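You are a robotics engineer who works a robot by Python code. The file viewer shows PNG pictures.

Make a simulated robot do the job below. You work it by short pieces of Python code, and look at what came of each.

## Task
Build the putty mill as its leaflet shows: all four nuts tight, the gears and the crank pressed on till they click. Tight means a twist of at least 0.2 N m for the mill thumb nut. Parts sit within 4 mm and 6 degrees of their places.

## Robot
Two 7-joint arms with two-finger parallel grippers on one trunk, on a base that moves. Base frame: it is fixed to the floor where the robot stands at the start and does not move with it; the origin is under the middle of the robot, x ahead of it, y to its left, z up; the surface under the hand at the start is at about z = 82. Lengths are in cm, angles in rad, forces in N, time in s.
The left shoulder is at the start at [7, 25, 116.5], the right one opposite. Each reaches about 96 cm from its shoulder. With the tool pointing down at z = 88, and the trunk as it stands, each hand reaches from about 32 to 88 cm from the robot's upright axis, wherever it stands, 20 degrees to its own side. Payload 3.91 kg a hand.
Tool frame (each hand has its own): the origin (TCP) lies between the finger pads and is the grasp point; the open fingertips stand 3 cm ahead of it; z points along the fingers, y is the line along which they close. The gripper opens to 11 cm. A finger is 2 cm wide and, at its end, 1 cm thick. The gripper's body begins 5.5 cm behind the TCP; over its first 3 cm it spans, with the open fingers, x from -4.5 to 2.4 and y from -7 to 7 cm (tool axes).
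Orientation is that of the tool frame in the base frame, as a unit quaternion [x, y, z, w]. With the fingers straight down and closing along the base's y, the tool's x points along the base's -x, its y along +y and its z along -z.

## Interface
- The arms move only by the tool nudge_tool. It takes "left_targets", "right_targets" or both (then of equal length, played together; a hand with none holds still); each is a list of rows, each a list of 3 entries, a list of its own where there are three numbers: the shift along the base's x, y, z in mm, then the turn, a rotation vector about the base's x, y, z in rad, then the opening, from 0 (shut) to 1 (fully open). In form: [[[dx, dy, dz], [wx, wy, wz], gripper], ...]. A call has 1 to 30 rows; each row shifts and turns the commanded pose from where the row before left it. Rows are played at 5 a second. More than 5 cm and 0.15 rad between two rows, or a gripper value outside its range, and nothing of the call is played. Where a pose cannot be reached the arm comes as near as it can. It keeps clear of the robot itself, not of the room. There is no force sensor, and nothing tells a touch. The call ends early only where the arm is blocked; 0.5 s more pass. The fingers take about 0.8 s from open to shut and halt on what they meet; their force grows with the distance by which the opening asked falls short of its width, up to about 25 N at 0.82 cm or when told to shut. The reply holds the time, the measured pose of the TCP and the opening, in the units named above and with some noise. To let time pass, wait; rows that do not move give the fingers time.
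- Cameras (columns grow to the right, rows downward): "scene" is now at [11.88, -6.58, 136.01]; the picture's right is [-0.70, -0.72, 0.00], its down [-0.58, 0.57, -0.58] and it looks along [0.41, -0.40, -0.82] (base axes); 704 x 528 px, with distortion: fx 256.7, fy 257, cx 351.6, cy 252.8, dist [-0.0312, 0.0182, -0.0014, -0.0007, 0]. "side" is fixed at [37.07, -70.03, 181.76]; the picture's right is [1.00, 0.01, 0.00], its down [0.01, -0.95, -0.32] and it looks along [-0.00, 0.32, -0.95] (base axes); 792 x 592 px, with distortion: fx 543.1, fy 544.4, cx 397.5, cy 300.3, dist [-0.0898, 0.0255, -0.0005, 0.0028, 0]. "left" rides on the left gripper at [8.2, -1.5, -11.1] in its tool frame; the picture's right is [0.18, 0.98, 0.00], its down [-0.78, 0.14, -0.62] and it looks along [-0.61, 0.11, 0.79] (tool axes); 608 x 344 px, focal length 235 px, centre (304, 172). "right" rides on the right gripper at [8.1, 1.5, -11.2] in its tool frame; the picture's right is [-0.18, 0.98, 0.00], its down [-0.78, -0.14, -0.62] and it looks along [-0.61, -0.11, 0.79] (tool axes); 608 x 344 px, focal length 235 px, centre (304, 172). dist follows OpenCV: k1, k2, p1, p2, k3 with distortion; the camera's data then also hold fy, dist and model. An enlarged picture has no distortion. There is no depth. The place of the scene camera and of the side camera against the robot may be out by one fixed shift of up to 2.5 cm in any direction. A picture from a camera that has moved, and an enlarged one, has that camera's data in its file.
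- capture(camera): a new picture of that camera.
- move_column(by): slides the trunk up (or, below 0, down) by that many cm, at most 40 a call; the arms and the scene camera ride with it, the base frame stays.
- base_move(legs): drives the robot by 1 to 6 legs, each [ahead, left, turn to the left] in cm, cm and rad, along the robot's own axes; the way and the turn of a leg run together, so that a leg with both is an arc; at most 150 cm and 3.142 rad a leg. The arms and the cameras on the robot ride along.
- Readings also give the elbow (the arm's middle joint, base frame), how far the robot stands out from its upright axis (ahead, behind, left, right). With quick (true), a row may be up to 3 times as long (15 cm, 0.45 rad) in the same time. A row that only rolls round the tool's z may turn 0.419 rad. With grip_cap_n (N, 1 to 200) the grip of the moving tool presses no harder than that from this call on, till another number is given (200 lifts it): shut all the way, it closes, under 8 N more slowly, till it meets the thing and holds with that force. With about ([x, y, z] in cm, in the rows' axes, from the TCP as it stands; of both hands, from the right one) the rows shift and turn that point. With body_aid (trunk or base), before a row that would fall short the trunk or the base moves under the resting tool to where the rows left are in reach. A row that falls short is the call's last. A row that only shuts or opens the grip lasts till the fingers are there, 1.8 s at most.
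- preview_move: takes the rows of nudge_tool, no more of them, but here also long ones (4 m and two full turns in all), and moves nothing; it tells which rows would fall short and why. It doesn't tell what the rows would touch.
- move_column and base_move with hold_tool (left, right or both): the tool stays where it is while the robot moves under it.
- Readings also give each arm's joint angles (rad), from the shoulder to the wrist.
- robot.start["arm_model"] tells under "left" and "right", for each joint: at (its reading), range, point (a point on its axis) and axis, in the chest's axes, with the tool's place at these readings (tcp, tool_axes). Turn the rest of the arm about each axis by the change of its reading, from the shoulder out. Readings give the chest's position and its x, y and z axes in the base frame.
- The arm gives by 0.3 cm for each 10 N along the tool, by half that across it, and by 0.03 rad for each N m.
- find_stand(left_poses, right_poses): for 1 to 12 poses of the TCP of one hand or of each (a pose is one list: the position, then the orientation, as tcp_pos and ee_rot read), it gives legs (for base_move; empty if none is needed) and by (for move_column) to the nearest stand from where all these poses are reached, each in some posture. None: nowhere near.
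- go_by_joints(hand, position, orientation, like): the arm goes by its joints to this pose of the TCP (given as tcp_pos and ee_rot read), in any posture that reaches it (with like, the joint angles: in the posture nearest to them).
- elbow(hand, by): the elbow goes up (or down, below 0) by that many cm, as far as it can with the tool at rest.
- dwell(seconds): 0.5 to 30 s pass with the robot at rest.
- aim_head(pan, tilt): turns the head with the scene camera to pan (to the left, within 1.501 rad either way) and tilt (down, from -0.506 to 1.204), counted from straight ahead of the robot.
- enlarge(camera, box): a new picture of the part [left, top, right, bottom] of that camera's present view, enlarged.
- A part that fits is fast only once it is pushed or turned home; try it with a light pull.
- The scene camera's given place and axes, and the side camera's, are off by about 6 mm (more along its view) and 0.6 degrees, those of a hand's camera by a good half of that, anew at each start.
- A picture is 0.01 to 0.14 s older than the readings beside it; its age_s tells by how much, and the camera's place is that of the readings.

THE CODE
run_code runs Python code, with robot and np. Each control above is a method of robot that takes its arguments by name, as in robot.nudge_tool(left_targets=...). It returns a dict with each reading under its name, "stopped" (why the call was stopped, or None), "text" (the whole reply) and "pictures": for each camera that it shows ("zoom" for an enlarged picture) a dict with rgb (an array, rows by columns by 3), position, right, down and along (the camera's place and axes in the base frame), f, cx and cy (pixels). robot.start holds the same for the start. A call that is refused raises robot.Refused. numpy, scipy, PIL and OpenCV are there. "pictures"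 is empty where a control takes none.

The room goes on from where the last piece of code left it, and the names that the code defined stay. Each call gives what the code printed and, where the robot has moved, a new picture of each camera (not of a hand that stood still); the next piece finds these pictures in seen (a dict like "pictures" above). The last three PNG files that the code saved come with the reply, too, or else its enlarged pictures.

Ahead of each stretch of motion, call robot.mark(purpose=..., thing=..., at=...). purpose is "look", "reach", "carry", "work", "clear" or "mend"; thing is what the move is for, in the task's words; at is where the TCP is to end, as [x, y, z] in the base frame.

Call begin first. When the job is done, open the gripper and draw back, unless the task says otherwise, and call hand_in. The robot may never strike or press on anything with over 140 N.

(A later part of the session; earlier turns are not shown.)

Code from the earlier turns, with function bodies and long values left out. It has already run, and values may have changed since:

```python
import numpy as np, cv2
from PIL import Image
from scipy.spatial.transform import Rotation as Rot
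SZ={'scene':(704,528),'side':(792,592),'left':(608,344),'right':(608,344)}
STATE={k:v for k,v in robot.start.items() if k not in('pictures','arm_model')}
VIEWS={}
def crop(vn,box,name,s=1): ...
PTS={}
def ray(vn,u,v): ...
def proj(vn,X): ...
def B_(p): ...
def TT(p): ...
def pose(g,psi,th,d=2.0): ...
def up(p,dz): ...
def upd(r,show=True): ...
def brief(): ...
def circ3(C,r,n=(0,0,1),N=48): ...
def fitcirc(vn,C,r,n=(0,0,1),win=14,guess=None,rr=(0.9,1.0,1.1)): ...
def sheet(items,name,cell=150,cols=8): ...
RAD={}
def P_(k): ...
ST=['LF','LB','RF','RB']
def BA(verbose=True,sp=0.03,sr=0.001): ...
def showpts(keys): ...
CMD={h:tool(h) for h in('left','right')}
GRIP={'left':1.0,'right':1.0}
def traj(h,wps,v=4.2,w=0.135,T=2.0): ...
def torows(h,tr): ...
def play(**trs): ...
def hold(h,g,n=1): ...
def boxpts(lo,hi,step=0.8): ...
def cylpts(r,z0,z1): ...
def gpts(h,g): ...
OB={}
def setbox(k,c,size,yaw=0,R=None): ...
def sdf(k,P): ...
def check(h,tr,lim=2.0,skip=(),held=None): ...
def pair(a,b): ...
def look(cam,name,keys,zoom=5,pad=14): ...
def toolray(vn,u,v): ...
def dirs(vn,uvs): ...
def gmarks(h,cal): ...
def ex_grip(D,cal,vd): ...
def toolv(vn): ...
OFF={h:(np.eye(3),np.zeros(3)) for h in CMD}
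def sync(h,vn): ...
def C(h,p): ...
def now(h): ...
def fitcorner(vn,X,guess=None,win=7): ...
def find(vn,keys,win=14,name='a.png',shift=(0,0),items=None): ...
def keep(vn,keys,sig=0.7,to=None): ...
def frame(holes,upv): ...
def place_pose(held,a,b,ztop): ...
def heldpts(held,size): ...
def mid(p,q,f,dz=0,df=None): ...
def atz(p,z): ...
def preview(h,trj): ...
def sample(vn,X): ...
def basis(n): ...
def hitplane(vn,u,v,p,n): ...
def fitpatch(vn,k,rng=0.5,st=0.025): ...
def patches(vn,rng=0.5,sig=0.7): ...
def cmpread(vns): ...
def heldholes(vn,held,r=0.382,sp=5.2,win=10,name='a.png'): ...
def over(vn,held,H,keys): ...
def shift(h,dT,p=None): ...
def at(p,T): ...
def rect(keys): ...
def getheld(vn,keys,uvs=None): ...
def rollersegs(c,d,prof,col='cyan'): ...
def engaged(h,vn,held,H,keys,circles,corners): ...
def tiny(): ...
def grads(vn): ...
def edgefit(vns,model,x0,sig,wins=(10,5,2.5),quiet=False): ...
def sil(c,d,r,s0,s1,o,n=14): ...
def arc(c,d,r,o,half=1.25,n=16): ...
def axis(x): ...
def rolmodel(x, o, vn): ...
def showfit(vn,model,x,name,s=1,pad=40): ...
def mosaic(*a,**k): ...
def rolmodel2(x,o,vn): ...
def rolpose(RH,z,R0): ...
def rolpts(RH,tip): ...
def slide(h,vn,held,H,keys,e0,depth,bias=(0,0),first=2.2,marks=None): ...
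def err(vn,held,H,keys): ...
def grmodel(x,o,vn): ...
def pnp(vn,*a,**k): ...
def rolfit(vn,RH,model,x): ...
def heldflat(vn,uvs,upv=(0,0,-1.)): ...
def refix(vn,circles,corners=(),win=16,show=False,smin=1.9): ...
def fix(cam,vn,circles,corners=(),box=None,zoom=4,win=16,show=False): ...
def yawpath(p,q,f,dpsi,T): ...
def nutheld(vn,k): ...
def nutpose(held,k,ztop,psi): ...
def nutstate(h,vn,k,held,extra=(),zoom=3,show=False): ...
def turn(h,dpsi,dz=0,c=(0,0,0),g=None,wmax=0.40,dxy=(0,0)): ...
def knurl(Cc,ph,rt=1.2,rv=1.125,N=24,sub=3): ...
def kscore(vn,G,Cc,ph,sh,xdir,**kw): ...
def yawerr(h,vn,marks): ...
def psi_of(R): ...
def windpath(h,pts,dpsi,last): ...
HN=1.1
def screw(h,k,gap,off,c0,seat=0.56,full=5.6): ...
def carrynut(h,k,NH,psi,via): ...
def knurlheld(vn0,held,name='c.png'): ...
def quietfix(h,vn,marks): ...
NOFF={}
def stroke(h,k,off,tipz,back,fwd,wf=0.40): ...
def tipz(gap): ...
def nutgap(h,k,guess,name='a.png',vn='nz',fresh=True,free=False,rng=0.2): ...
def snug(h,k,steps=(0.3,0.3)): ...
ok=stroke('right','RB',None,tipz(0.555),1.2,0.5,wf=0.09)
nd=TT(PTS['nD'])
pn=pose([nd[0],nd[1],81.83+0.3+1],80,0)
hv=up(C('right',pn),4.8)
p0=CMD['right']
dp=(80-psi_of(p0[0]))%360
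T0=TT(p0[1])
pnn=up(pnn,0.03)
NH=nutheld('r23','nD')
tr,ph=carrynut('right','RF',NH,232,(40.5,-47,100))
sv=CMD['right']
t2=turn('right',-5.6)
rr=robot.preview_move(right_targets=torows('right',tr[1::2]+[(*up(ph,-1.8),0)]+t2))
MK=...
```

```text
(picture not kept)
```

```python
e0=np.array([0.09,0.04,0.55])
r=play(right=traj('right',[(shift('right',[-e0[0],-e0[1],-0.2]),0,0.3),(shift('right',[-e0[0],-e0[1],-0.8]),0,0.3),(shift('right',[-e0[0],-e0[1],-(e0[2]+1.39)]),0,0.4)],T=1.5))
gap,rel,x=nutgap('right','RF',0.15)
def screw(h,k,gap,c0,seat=0.56,full=5.6):
    robot.mark(purpose='work',thing='mill thumb nut',at=[*PTS[k][:2],97.05])
    r=play(**{h:turn(h,-full,-0.1,c=c0)}); g0=gap; gap,rel,x=nutgap(h,k,gap+0.09)
    if r.get('stopped') or not 0.06<gap-g0<0.12: print('odd advance'); return gap,False
    while (seat-gap)*20*np.pi>full-0.8:
        g0=gap; ok=stroke(h,k,None,tipz(gap),full,full); gap,rel,x=nutgap(h,k,gap+0.09)
        if not ok or not 0.06<gap-g0<0.12: print('odd advance'); return gap,False
    rem=(seat-gap)*20*np.pi; print('remaining rad',rem)
    ok=stroke(h,k,None,tipz(gap),min(full,rem+1.5),rem-0.2); gap,rel,x=nutgap(h,k,seat)
    return gap,ok
NOFF['right']=np.array([0.12,-0.12,-0.4])
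if 0.11<gap<0.2:
    gap,ok=screw('right','RF',gap,(0.02,-0.025,2.7))
    if ok: snug('right','RF',steps=(0.4,0.13))
```

```text
t 300.6 right tcpT [ 39.95 -34.93  97.55] err mm [-1.16  1.54  6.43] mrad [-1.4  4.8  3.4] w 2.36 q [ 0.94  1.02 -1.15  2.31  1.24 -1.68 -2.76] chest z 125.81
tip 1.55 mm above nut; knurl phase world 13.5, in hand 6.4 deg; miss 0.2 px; scores 7.1 5.7
t 304.0 right tcpT [ 39.92 -35.12  97.43] err mm [-1.65 -0.52  6.23] mrad [-8.8 -0.4 -2. ] w 2.36 q [ 0.71  0.94 -0.89  2.31  1.17 -1.83  2.79] chest z 125.99
tip 2.34 mm above nut; knurl phase world 7.2, in hand 6.2 deg; miss 0.1 px; scores 10.2 5.7
  regrip: 5 marks, hand off target mm [-0.2 -0.1 -1. ] j7 -2.728
t 312.1 right tcpT [ 40.05 -35.06  97.04] err mm [-0.52 -0.41  1.26] mrad [-2.   2.   0.8] w 2.26 q [ 0.71  0.94 -0.9   2.31  1.17 -1.82  2.79] chest z 126.03
tip 3.17 mm above nut; knurl phase world 10.5, in hand 9.4 deg; miss 0.2 px; scores 10.2 5.3
  regrip: 5 marks, hand off target mm [-0.3 -0.3  1.6] j7 -2.723
t 320.7 right tcpT [ 39.91 -34.98  97.28] err mm [-2.16  0.02  6.04] mrad [-3.6  3.2  0.8] w 2.26 q [ 0.72  0.94 -0.91  2.31  1.17 -1.82  2.79] chest z 125.92
tip 4.13 mm above nut; knurl phase world 7.6, in hand 6.3 deg; miss 0.2 px; scores 9.9 5.3
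  regrip: 4 marks, hand off target mm [1.5 0.9 1. ] j7 -2.724
t 329.9 right tcpT [ 40.   -35.02  96.98] err mm [0.21 0.49 5.02] mrad [-7.6  1.2 -3.5] w 2.24 q [ 0.71  0.95 -0.91  2.31  1.16 -1.81  2.79] chest z 126.03
tip 5.22 mm above nut; knurl phase world 8.5, in hand 7.5 deg; miss 1.0 px; scores 9.7 4.6
remaining rad 2.387610416728203
  regrip: 10 marks, hand off target mm [-1.1 -1.9 -0.4] j7 -1.033
t 335.5 right tcpT [ 40.11 -35.03  97.09] err mm [ 0.28 -1.48  5.5 ] mrad [-5.1 -2.7 -1.5] w 2.23 q [ 0.85  1.   -1.07  2.31  1.2  -1.72  1.13] chest z 126.0
tip 5.40 mm above nut; knurl phase world 1.6, in hand 8.2 deg; miss 0.3 px; scores 8.1 5.6
t 337.1 right tcpT [ 40.1  -35.08  97.08] err mm [ 0.19 -1.91  5.4 ] mrad [-5.9 -8.  -1.1] w 2.23 q [ 0.81  0.98 -1.03  2.31  1.18 -1.74  1.52] chest z 126.0
tip 5.47 mm above nut; knurl phase world 8.6, in hand 8.2 deg; miss 0.1 px; scores 5.6 4.9
t 337.9 right tcpT [ 40.11 -35.08  97.08] err mm [ 0.22 -2.01  5.4 ] mrad [-6.5 -5.7 -0.2] w 2.23 q [ 0.82  0.98 -1.03  2.31  1.19 -1.74  1.65] chest z 125.87
tip 5.50 mm above nut; knurl phase world 1.4, in hand 8.4 deg; miss 0.7 px; scores 5.2 4.5
at 338 s; pictures: scene, right, side, t.png, a.png
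```

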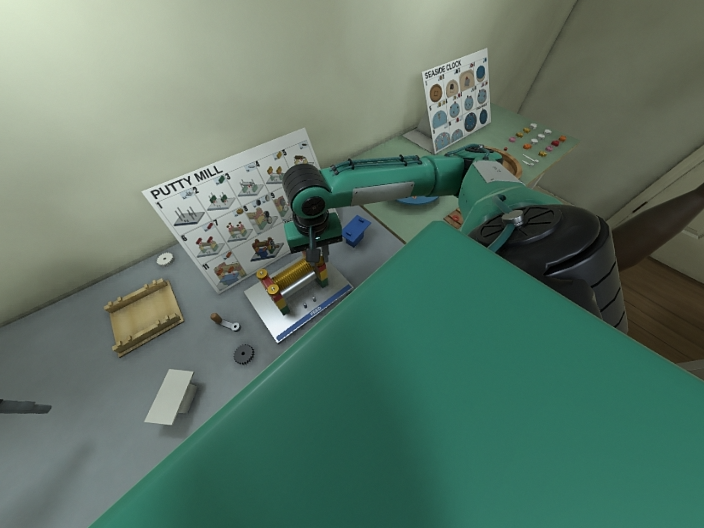

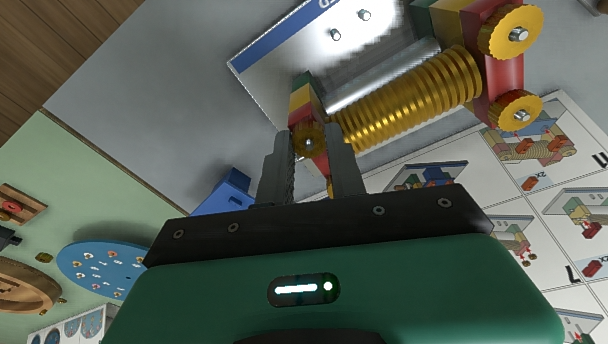

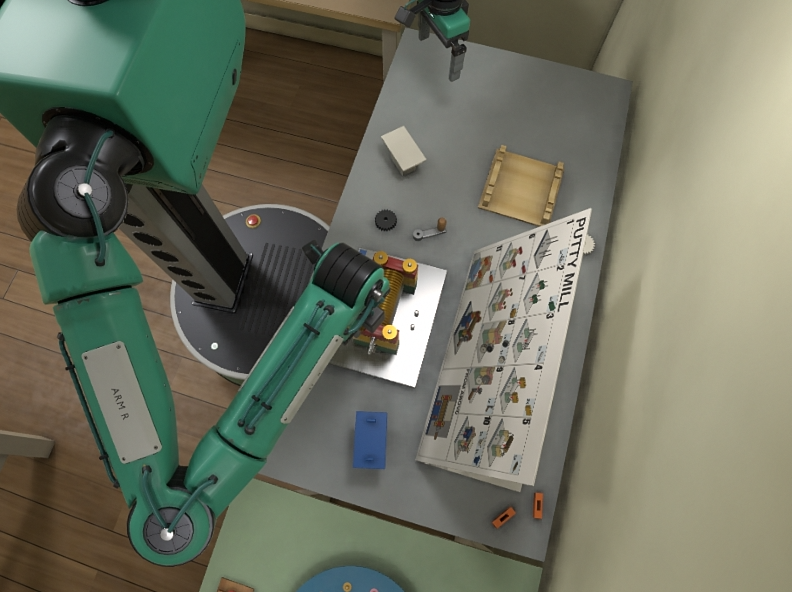

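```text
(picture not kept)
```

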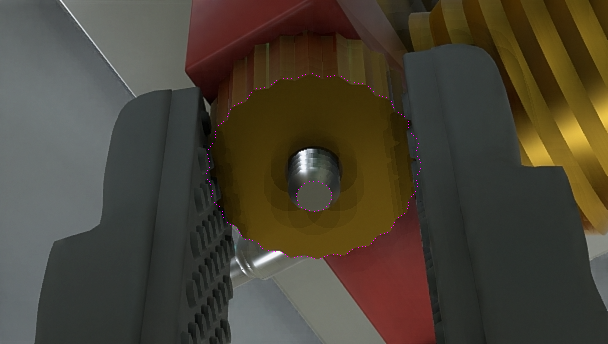

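```python
snug('right','RF',steps=(1.0,0.13,0.13))
```

```text
t 341.4 right tcpT [ 40.02 -34.87  97.09] err mm [-0.67  0.13  5.5 ] mrad [2.4 1.6 4. ] w 2.31 q [ 0.72  0.95 -0.91  2.31  1.17 -1.81  2.62] chest z 125.98
tip 5.36 mm above nut; knurl phase world 11.0, in hand 14.9 deg; miss 0.2 px; scores 12.5 6.3
t 342.2 right tcpT [ 40.04 -34.88  97.09] err mm [-0.45  0.09  5.5 ] mrad [-0.4  0.8  9.3] w 2.26 q [ 0.72  0.95 -0.91  2.31  1.17 -1.81  2.74] chest z 125.9
tip 5.46 mm above nut; knurl phase world 10.9, in hand 7.0 deg; miss 0.2 px; scores 10.8 5.7
t 343.1 right tcpT [ 40.06 -34.86  97.09] err mm [-0.28  0.24  5.5 ] mrad [-0.7  3.5 12.5] w 2.25 q [ 0.71  0.94 -0.9   2.31  1.16 -1.82  2.87] chest z 125.89
tip 5.51 mm above nut; knurl phase world 8.0, in hand 11.3 deg; miss 0.0 px; scores 7.9 5.6
at 343 s; pictures: scene, right, side, t.png, a.png
```

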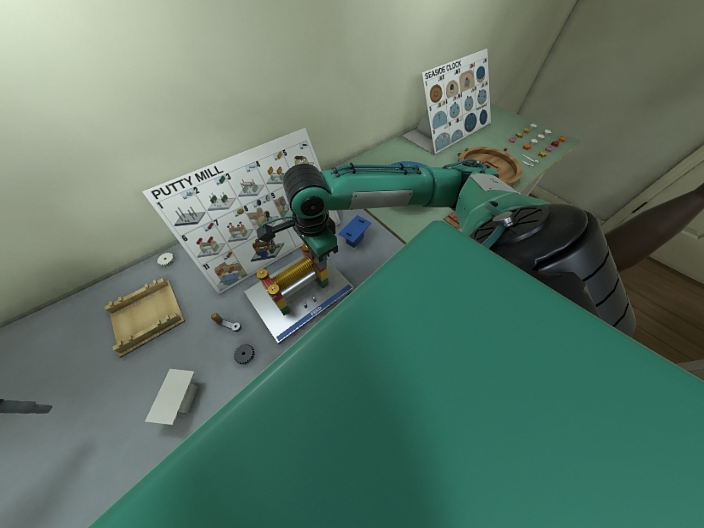

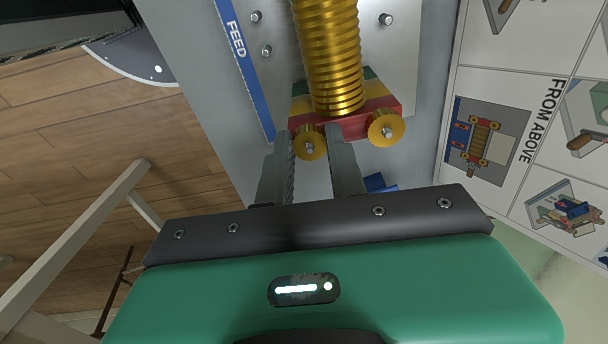

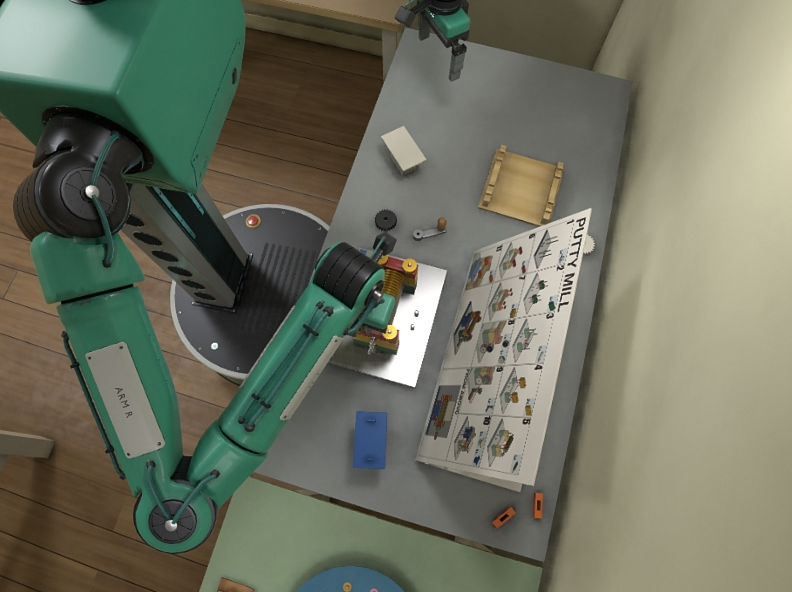

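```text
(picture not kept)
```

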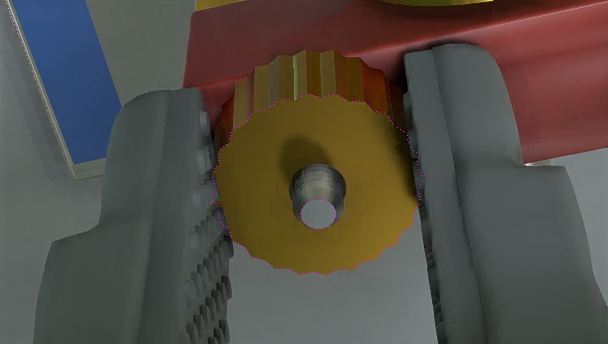

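```python
import inspect
print({k:(np.round(v[0],1).tolist(),np.round(v[1]*2,1).tolist()) for k,v in OB.items()})
print({k:np.round(TT(v),2).tolist() for k,v in PTS.items()})
print(RAD)
```

```text
{'table': ([52.9, -15.2, 79.9], [55.0, 96.0, 4.0]), 'table2': ([52.9, -115.2, 79.9], [55.0, 100.0, 4.0]), 'wall': ([86.9, -30.2, 110.4], [10.0, 300.0, 100.0]), 'leaf': ([62.8, -32.1, 95.3], [0.5, 42.2, 30.2]), 'leafbase': ([64.9, -32.2, 82.0], [19.5, 42.0, 0.3]), 'leafprop': ([65.9, -32.2, 88.4], [12.0, 8.0, 14.0]), 'plate': ([42.6, -28.7, 82.5], [17.7, 23.8, 1.4]), 'LF': ([40.0, -22.5, 89.3], [0.6, 0.6, 12.0]), 'LB': ([45.2, -22.5, 89.3], [0.6, 0.6, 12.0]), 'RF': ([40.0, -34.9, 89.3], [0.6, 0.6, 12.0]), 'RB': ([45.2, -34.9, 89.3], [0.6, 0.6, 12.0]), 'PF1': ([37.2, -27.3, 84.2], [0.7, 0.7, 2.0]), 'PF2': ([37.2, -30.1, 84.2], [0.7, 0.7, 2.0]), 'PB1': ([48.1, -27.3, 84.2], [0.7, 0.7, 2.0]), 'PB2': ([48.1, -30.1, 84.2], [0.7, 0.7, 2.0]), 'gK': ([36.8, -9.4, 82.5], [4.5, 4.5, 1.2]), 'gW': ([76.3, -3.6, 82.5], [4.5, 4.5, 1.2]), 'BT': ([46.7, -52.0, 85.2], [5.3, 9.3, 6.6]), 'WT': ([36.4, 4.7, 84.8], [5.3, 9.3, 5.9]), 'crank': ([45.9, -9.6, 82.5], [7.0, 2.0, 1.4]), 'knob': ([48.0, -8.3, 84.1], [1.8, 1.8, 4.6]), 'O1': ([72.1, -58.1, 82.5], [4.2, 1.3, 1.4]), 'O2': ([77.3, -54.6, 82.5], [4.1, 1.4, 1.4]), 'G1': ([42.6, -22.6, 85.1], [8.2, 2.0, 3.9]), 'rackbase': ([62.0, 6.2, 82.2], [15.5, 15.2, 0.7]), 'rackA': ([56.2, 6.3, 83.7], [1.0, 14.0, 3.7]), 'rackB': ([67.9, 5.8, 83.7], [1.0, 14.0, 3.7]), 'G2': ([42.6, -34.9, 85.1], [8.2, 2.0, 3.9]), 'rolS': ([42.6, -28.8, 87.0], [4.0, 10.0, 4.0]), 'axS': ([42.6, -29.4, 87.0], [1.2, 16.0, 1.2]), 'Y2': ([42.6, -34.9, 89.3], [8.2, 2.0, 4.2]), 'Y1': ([42.5, -22.5, 89.3], [8.0, 2.0, 4.2]), 'rolG': ([42.6, -28.7, 91.4], [4.0, 10.0, 4.0]), 'axG': ([42.6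, -30.0, 91.4], [1.2, 17.4, 1.2]), 'R1': ([42.5, -22.5, 92.5], [8.0, 2.0, 2.2]), 'R2': ([42.6, -34.9, 92.5], [8.0, 2.0, 2.2]), 'nLB': ([45.1, -22.5, 94.2], [2.5, 2.5, 1.1]), 'nLF': ([39.9, -22.5, 94.2], [2.5, 2.5, 1.1]), 'nRB': ([45.1, -34.9, 94.2], [2.5, 2.5, 1.1])}
{'LF': [39.93, -22.53, 95.31], 'LB': [45.13, -22.53, 95.31], 'PF1': [37.03, -27.32, 85.11], 'PF2': [37.04, -30.13, 85.11], 'CLB': [51.35, -16.83, 83.21], 'gK': [36.68, -9.37, 83.0], 'crank': [43.88, -10.81, 83.09], 'nA': [45.95, 0.9, 82.9], 'nB': [53.0, -6.47, 82.89], 'Y1a': [44.61, 11.09, 86.07], 'Y1b': [44.77, 5.9, 86.07], 'Y2a': [59.32, -6.92, 86.07], 'WTa': [34.97, 9.98, 87.66], 'WTb': [31.12, 6.18, 87.66], 'WTc': [37.78, -0.41, 87.66], 'WTd': [41.51, 3.35, 87.66], 'lfBL': [55.44, -11.04, 82.35], 'lfBR': [54.89, -52.94, 82.35], 'lfTL': [70.43, -11.28, 108.26], 'lfTR': [69.91, -53.15, 108.26], 'R1a': [30.26, -12.52, 83.98], 'R1b': [30.45, -17.7, 83.98], 'R2a': [29.74, -32.74, 83.98], 'G1a': [31.72, -52.71, 85.77], 'G1b': [30.25, -57.7, 85.77], 'nC': [37.98, -49.67, 82.9], 'nD': [39.3, -55.82, 82.9], 'BTa': [42.93, -48.17, 87.63], 'BTb': [48.09, -46.91, 87.63], 'BTc': [50.31, -55.97, 87.63], 'BTd': [45.17, -57.23, 87.63], 'G2a': [61.11, -57.15, 85.77], 'G2b': [66.13, -58.48, 85.77], 'knob': [47.9, -8.28, 86.31], 'stR': [74.02, -53.22, 82.23], 'RB': [45.15, -34.9, 95.31], 'RF': [39.96, -34.91, 95.31], 'PB1': [48.04, -27.29, 85.11], 'PB2': [48.04, -30.08, 85.11], 'CRB': [51.43, -40.56, 83.21], 'Y2b': [64.5, -7.0, 86.07], 'gW': [76.31, -3.52, 83.0], 'stL': [74.6, -11.26, 82.07], 'rkA': [54.08, -1.11, 81.99], 'rkB': [54.74, 13.73, 82.33], 'R2b': [29.85, -37.92, 83.98], 'Sb': [35.16, -40.21, 83.21], 'Sd': [35.12, -17.24, 83.21], 'rt': [30.86, -39.28, 83.98], 'tcor': [25.68, -62.99, 81.82], 'screw': [-1.35, -39.75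, 25.02], 'L00': [57.2, -13.26, 85.44], 'L01': [58.92, -14.22, 88.44], 'L02': [62.61, -15.04, 94.85], 'L03': [66.49, -14.04, 101.54], 'L04': [55.97, -19.47, 83.46], 'L05': [59.72, -19.57, 89.96], 'L06': [63.27, -20.13, 96.12], 'L07': [65.76, -19.63, 100.42], 'L08': [57.57, -28.11, 86.46], 'L09': [59.01, -27.22, 88.92], 'L10': [63.32, -28.27, 96.4], 'L11': [65.66, -27.67, 100.43], 'L12': [56.95, -32.87, 85.5], 'L13': [59.7, -32.73, 90.25], 'L14': [61.97, -33.21, 94.2], 'L15': [66.21, -33.4, 101.43], 'L16': [55.82, -39.43, 83.69], 'L17': [59.49, -39.39, 90.05], 'L18': [61.9, -39.99, 94.22], 'L19': [66.26, -40.64, 101.67], 'L20': [56.95, -48.58, 85.88], 'L21': [58.67, -48.02, 88.85], 'L22': [62.39, -47.37, 95.27], 'L23': [66.1, -48.72, 101.57], 'FEED': [34.45, -28.68, 83.22], 'O1A': [72.8, -56.06, 83.29], 'O1B': [73.81, -56.81, 83.29], 'O1C': [71.32, -60.1, 83.29], 'O1D': [70.25, -59.41, 83.29], 'O2A': [76.22, -52.73, 83.29], 'O2B': [77.61, -52.43, 83.29], 'O2C': [78.31, -56.49, 83.29], 'O2D': [76.92, -56.74, 83.29], 'tbk': [80.51, -63.31, 81.82]}
{'LF': 0.2, 'LB': 0.2, 'RF': 0.2, 'RB': 0.2, 'PF1': 0.23, 'PF2': 0.23, 'PB1': 0.23, 'PB2': 0.23, 'G1a': 0.382, 'G1b': 0.382, 'G2a': 0.382, 'G2b': 0.382, 'Y1a': 0.382, 'Y1b': 0.382, 'Y2a': 0.382, 'Y2b': 0.382, 'R1a': 0.382, 'R1b': 0.382, 'R2a': 0.382, 'R2b': 0.382, 'nA': 0.33, 'nB': 0.33, 'nC': 0.33, 'nD': 0.33, 'gK': 0.42, 'gW': 0.42, 'crank': 0.32}
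at 343 s; pictures: none, as the robot has not moved
```

```python
V=mosaic('side',[300,20,792,400],3,'sd9'); crop('sd9',(0,0,V['rgb'].shape[1],V['rgb'].shape[0]),'a.png')
r=robot.capture(camera='scene'); Image.fromarray(r['pictures']['scene']['rgb']).resize((1408,1056),Image.BICUBIC).save('b.png')
print(r['text'])
print(list(VIEWS))
```

```text
taken
['r0', 'l0', 's0', 'h0', 'h0b', 's0b', 'sg', 'hg', 'hg2', 's1', 'h1', 'r1', 'l1', 'r2', 'r2f', 'l1f', 'r3', 'r3w', 'r4', 's2', 'r5', 'r6', 'r6t', 'r7', 'r8', 'r9', 's3', 'r10', 'r11', 'l2', 's4', 'l3', 'l4', 's5', 'l5', 'l6', 'l7', 'l8', 'l9', 'l10', 'l11', 's6', 'r12s', 'l12', 'l13', 'l14', 'l15', 'l16', 'l17', 'l18', 'l19', 'l20', 'l21', 'l22', 'l23', 'l24', 'r13', 'r14', 'r15', 'r16', 'r17', 'l25', 'l26', 'l27', 'l28', 'nz', 'l29', 'l30', 'l31', 'l32', 'l33', 'l34', 'l35', 'l36', 'l37', 'l38', 'l39', 's7', 'l40', 'r18', 'r19', 'r20', 'r21', 'tmp', 'r22', 'r23', 'r24', 'sd9']
at 343 s; pictures: t.png, a.png, b.png
```

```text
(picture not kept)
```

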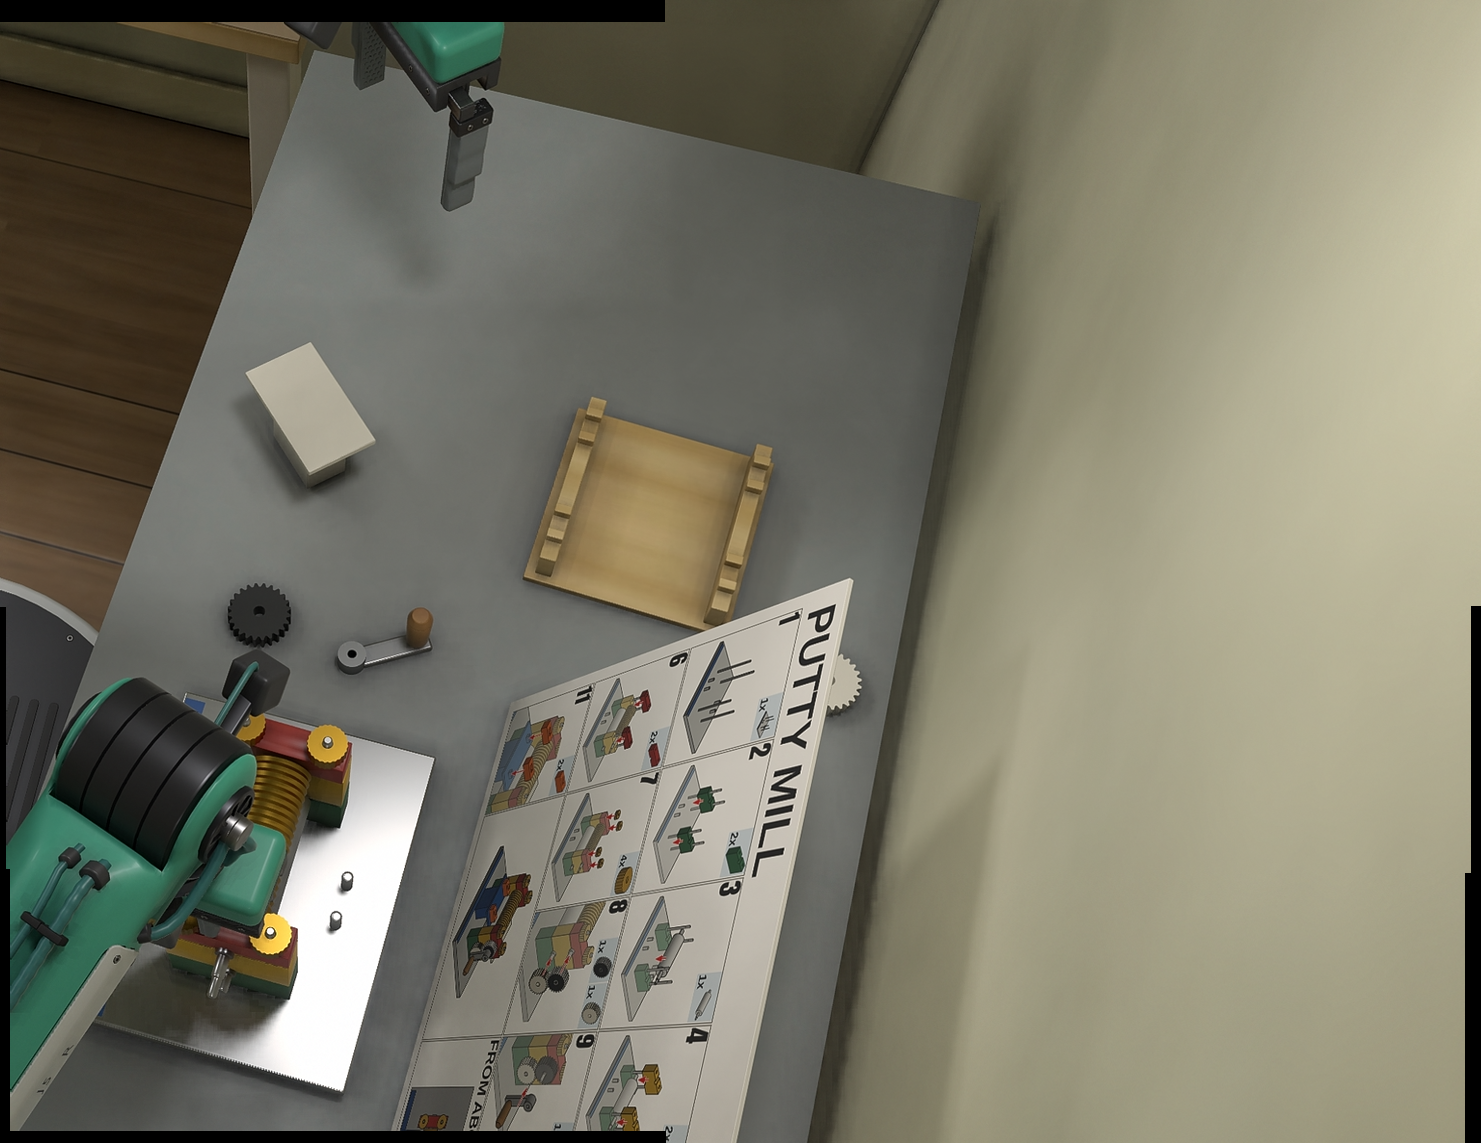

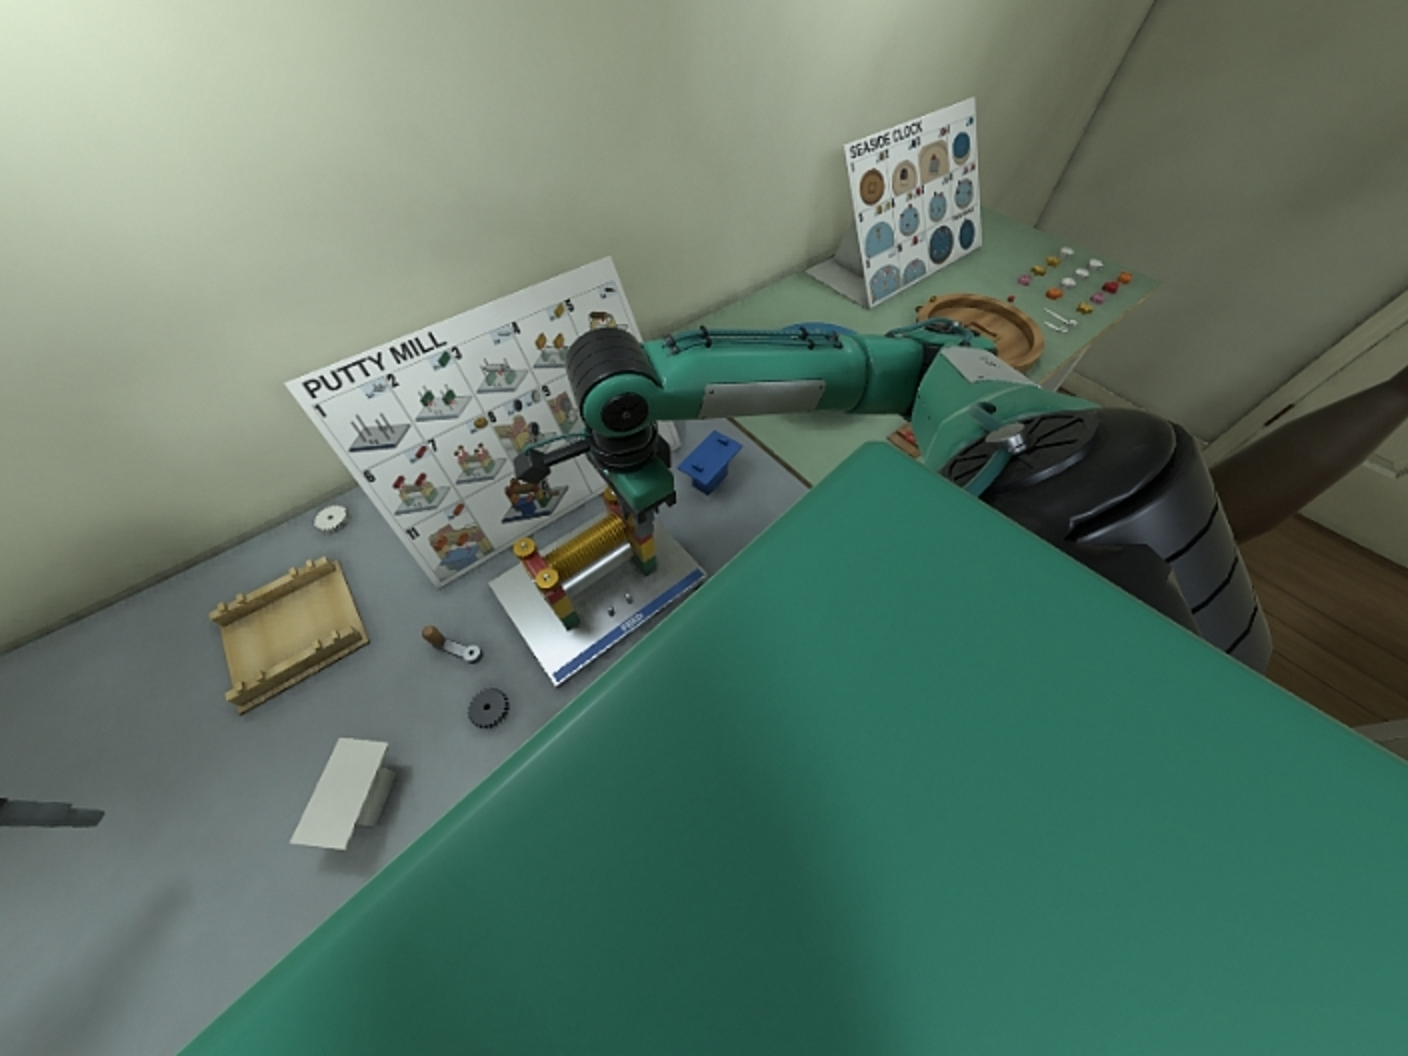

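```python
def zoomat(cam,vn,T,half=0.5,z=6):
    W,H=SZ[cam]; V=VIEWS[vn]; P=robot.capture(camera=cam)['pictures'][cam]
    Rm=np.stack([P['right'],P['down'],P['along']],1); c=(B_(T)-np.array(P['position']))@Rm
    x,y=c[0]/c[2],c[1]/c[2]; r2=x*x+y*y; k=P.get('dist',[0,0]) if P.get('dist') is not None else [0,0]; s=1+k[0]*r2+k[1]*r2*r2
    u,v=P['cx']+P['f']*x*s,P['cy']+P['f']*y*s
    return robot.enlarge(camera=cam,box=[int(u-W/z/2),int(v-H/z/2),int(u+W/z/2),int(v+H/z/2)])['pictures']['zoom']
A=zoomat('side','sd9',[42.5,-37,90],z=8); Bq=zoomat('side','sd9',[41.5,-9.5,83],z=6)
S=Image.new('RGB',(A['rgb'].shape[1]*2,A['rgb'].shape[0])); S.paste(Image.fromarray(A['rgb']),(0,0)); S.paste(Image.fromarray(Bq['rgb']),(A['rgb'].shape[1],0)); S.save('a.png')
def leafrect(vn,name,u0=0,u1=1,v0=0,v1=1,W=1500):
    TL,TR,BL,BR=[PTS[k] for k in('lfTL','lfTR','lfBL','lfBR')]
    H=int(W*(v1-v0)*30/((u1-u0)*42)); u,v=np.meshgrid(np.linspace(u0,u1,W),np.linspace(v0,v1,H))
    X=TL+u[...,None]*(TR-TL)+v[...,None]*(BL-TL); U=proj(vn,X).astype(np.float32)
    Image.fromarray(cv2.remap(VIEWS[vn]['rgb'],U[...,0],U[...,1],cv2.INTER_CUBIC)).save(name)
# which stored view sees the leaflet's lower middle largest
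res=[]
for vn,V in VIEWS.items():
    try:
        c=(PTS['lfTL']+PTS['lfBR'])/2; U=proj(vn,np.array([c,c+B_([0,-1,0]),c+B_([0.5,0,0.866])])); H,W=V['rgb'].shape[:2]
        o=ray(vn,0,0)[0]
        if (c-o)@V['along']>0 and 0<U[0,0]<W and 0<U[0,1]<H: res.append((abs(np.cross(U[1]-U[0],U[2]-U[0]))**.5,vn))
    except Exception as e: pass
print(sorted(res)[::-1][:12])
```

```text
[(np.float64(77.71019802954574), 'r4'), (np.float64(71.41082819886756), 'r9'), (np.float64(66.67272647304131), 'l8'), (np.float64(50.020979605802225), 'l37'), (np.float64(45.524554577206516), 'l27'), (np.float64(40.76908433780995), 'l38'), (np.float64(36.80640666249473), 'l30'), (np.float64(36.26442926585527), 'l29'), (np.float64(35.62549609799713), 'l28'), (np.float64(32.778719966283646), 'r0'), (np.float64(31.242527393037673), 'r1'), (np.float64(27.66287701714555), 's2')]
at 343 s; pictures: a.png
```

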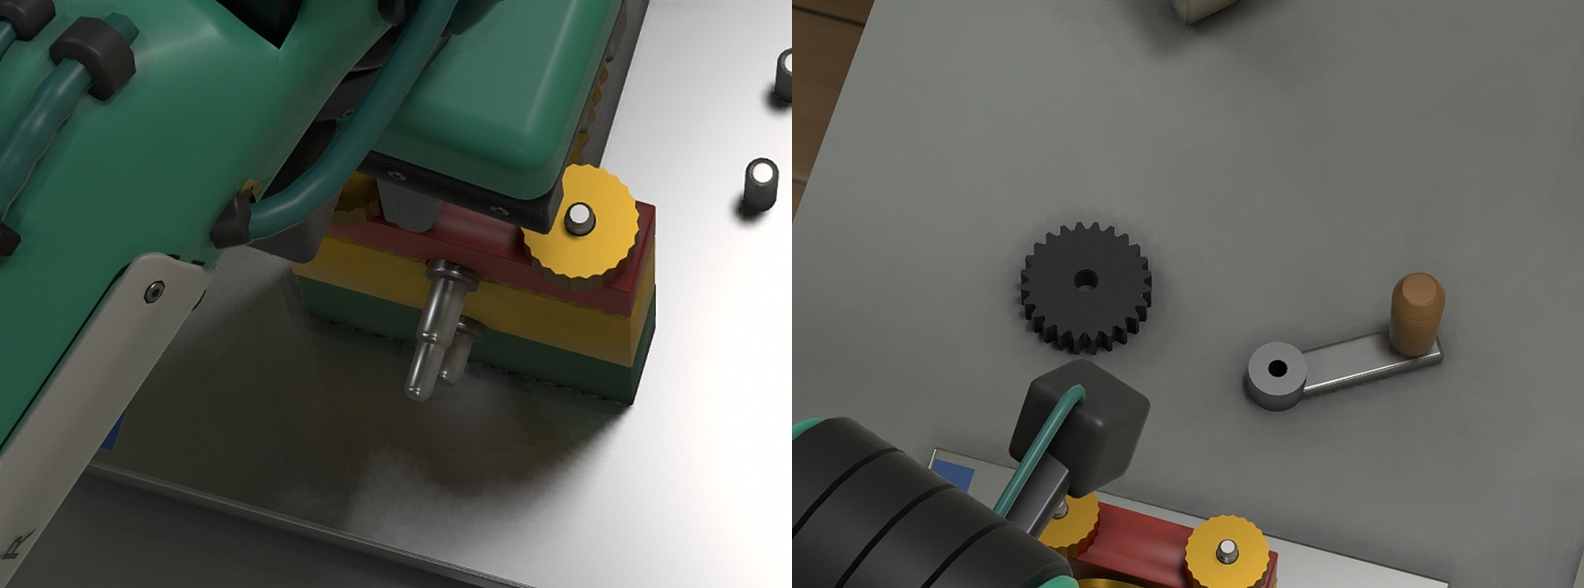

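```python
leafrect('s2','a.png',0,1,0.3,1,1600); leafrect('r1','b.png',0,1,0.3,1,1600); leafrect('r0','c.png',0,1,0.3,1,1600)
```

```text
at 343 s; pictures: a.png, b.png, c.png
```

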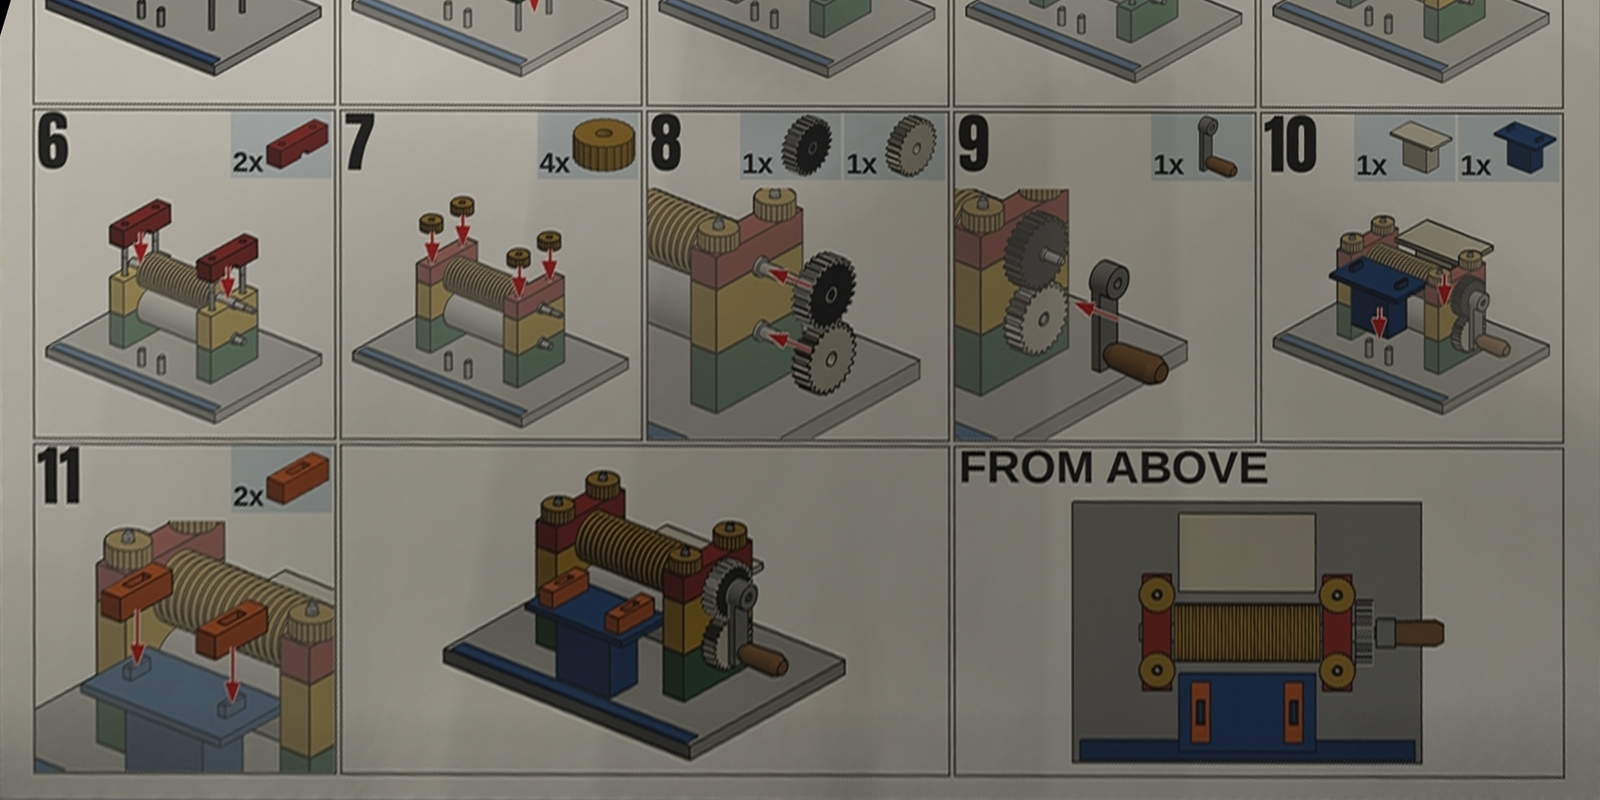

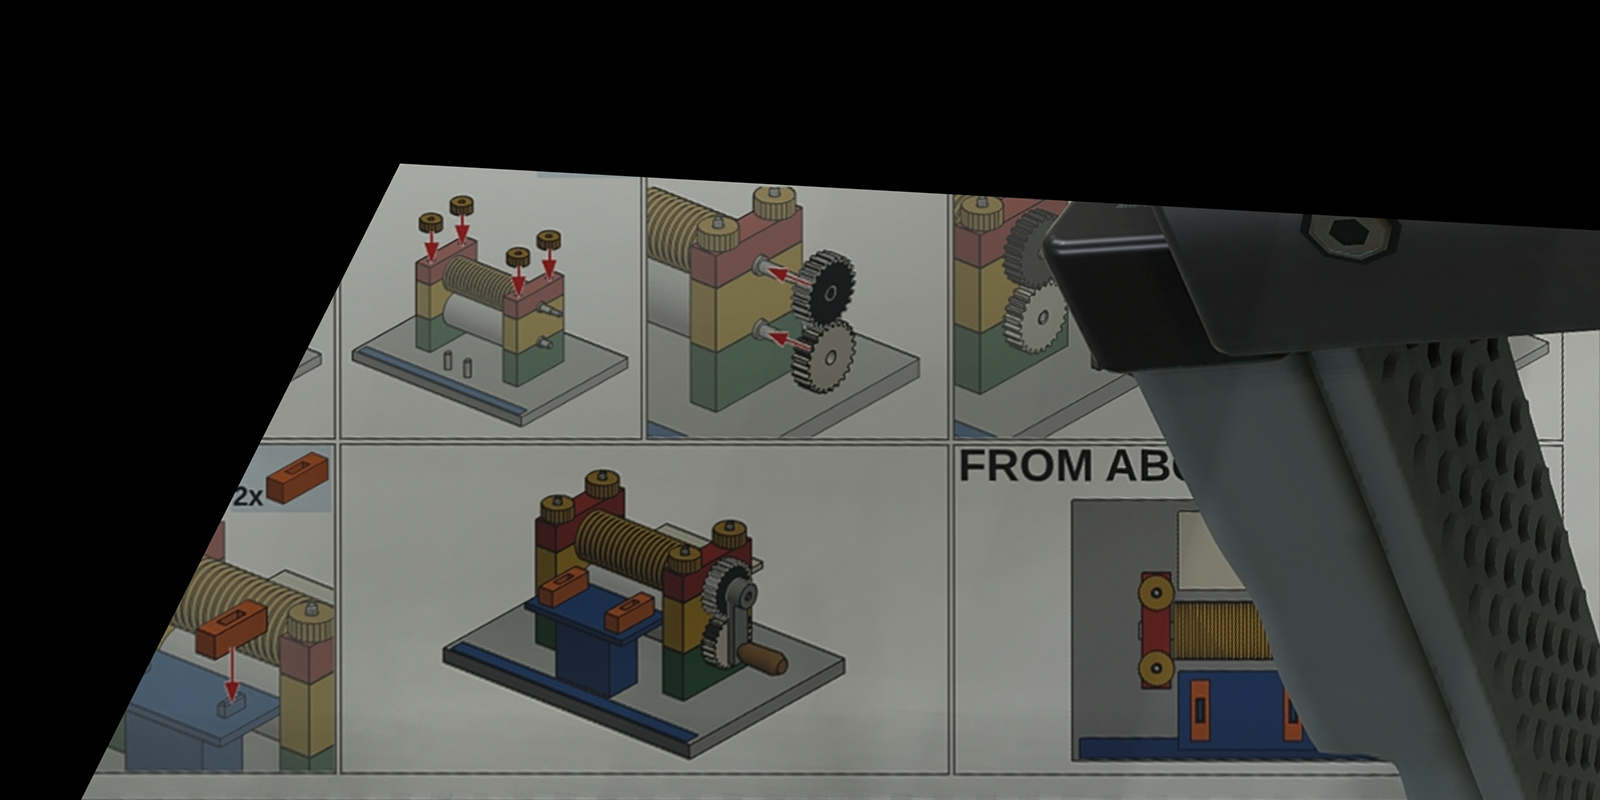

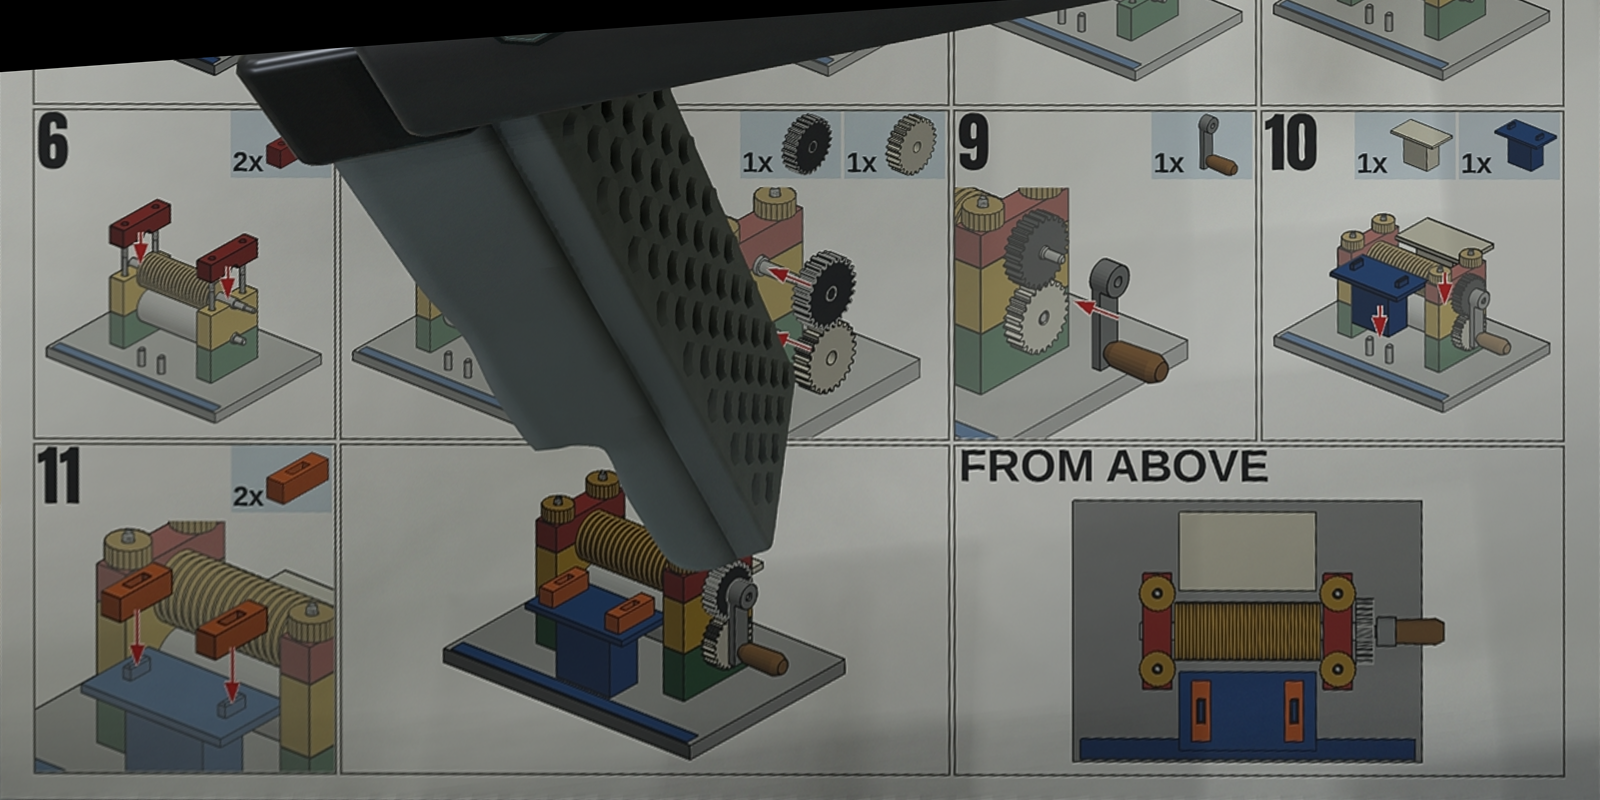

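```python
print(GRIP, STATE['right_gripper_width'])
e0=yawerr('right','r25',MK+ST)
robot.mark(purpose='clear',thing='mill thumb nut',at=[float(x) for x in CMD['right'][1]])
play(right=hold('right',0.33,1))
e1=yawerr('right','r26',MK+ST)
print('spring-back mrad',np.round(e1-e0,1))
```

```text
{'left': 1.0, 'right': 0.0} 2.25
r25 pnp 8 pts, median err 0.11 [] [ 0.6  0.1 -0.5] [0.3 1.1 1.3]
    ['L12', 'L16', 'L17', 'L20', 'L21', 'FEED', 'RF', 'RB']
true-cmd mrad [ 0.1  4.8 12.9] mm [-0.88  1.93  5.7 ]
t 343.6 right tcpT [ 39.95 -34.88  97.21] err mm [-1.37  0.05  6.7 ] mrad [-0.7  3.5  3.6] w 3.67 q [ 0.71  0.94 -0.9   2.31  1.17 -1.82  2.87] chest z 125.89
r26 pnp 8 pts, median err 0.13 [] [ 0.9  1.8 -0.8] [0.4 0.3 0.6]
    ['L12', 'L16', 'L17', 'L20', 'L21', 'FEED', 'RF', 'RB']
true-cmd mrad [-0.2  5.3  2.7] mm [-0.68  1.25  5.99]
spring-back mrad [ -0.3   0.6 -10.3]
at 344 s; pictures: scene, right, side, t.png
```

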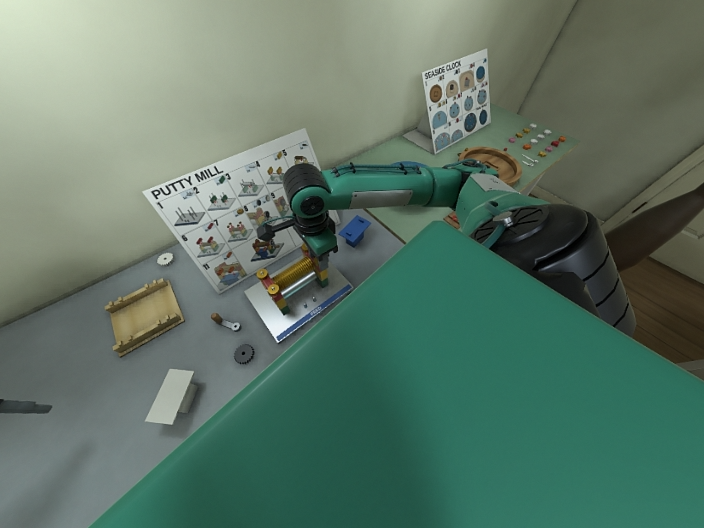

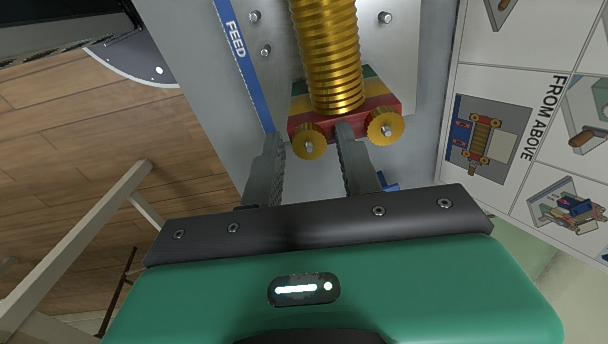

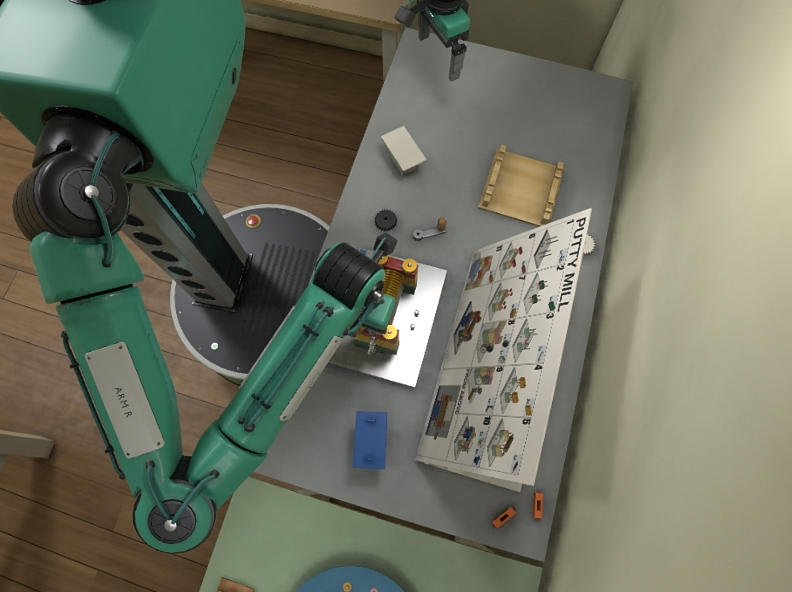

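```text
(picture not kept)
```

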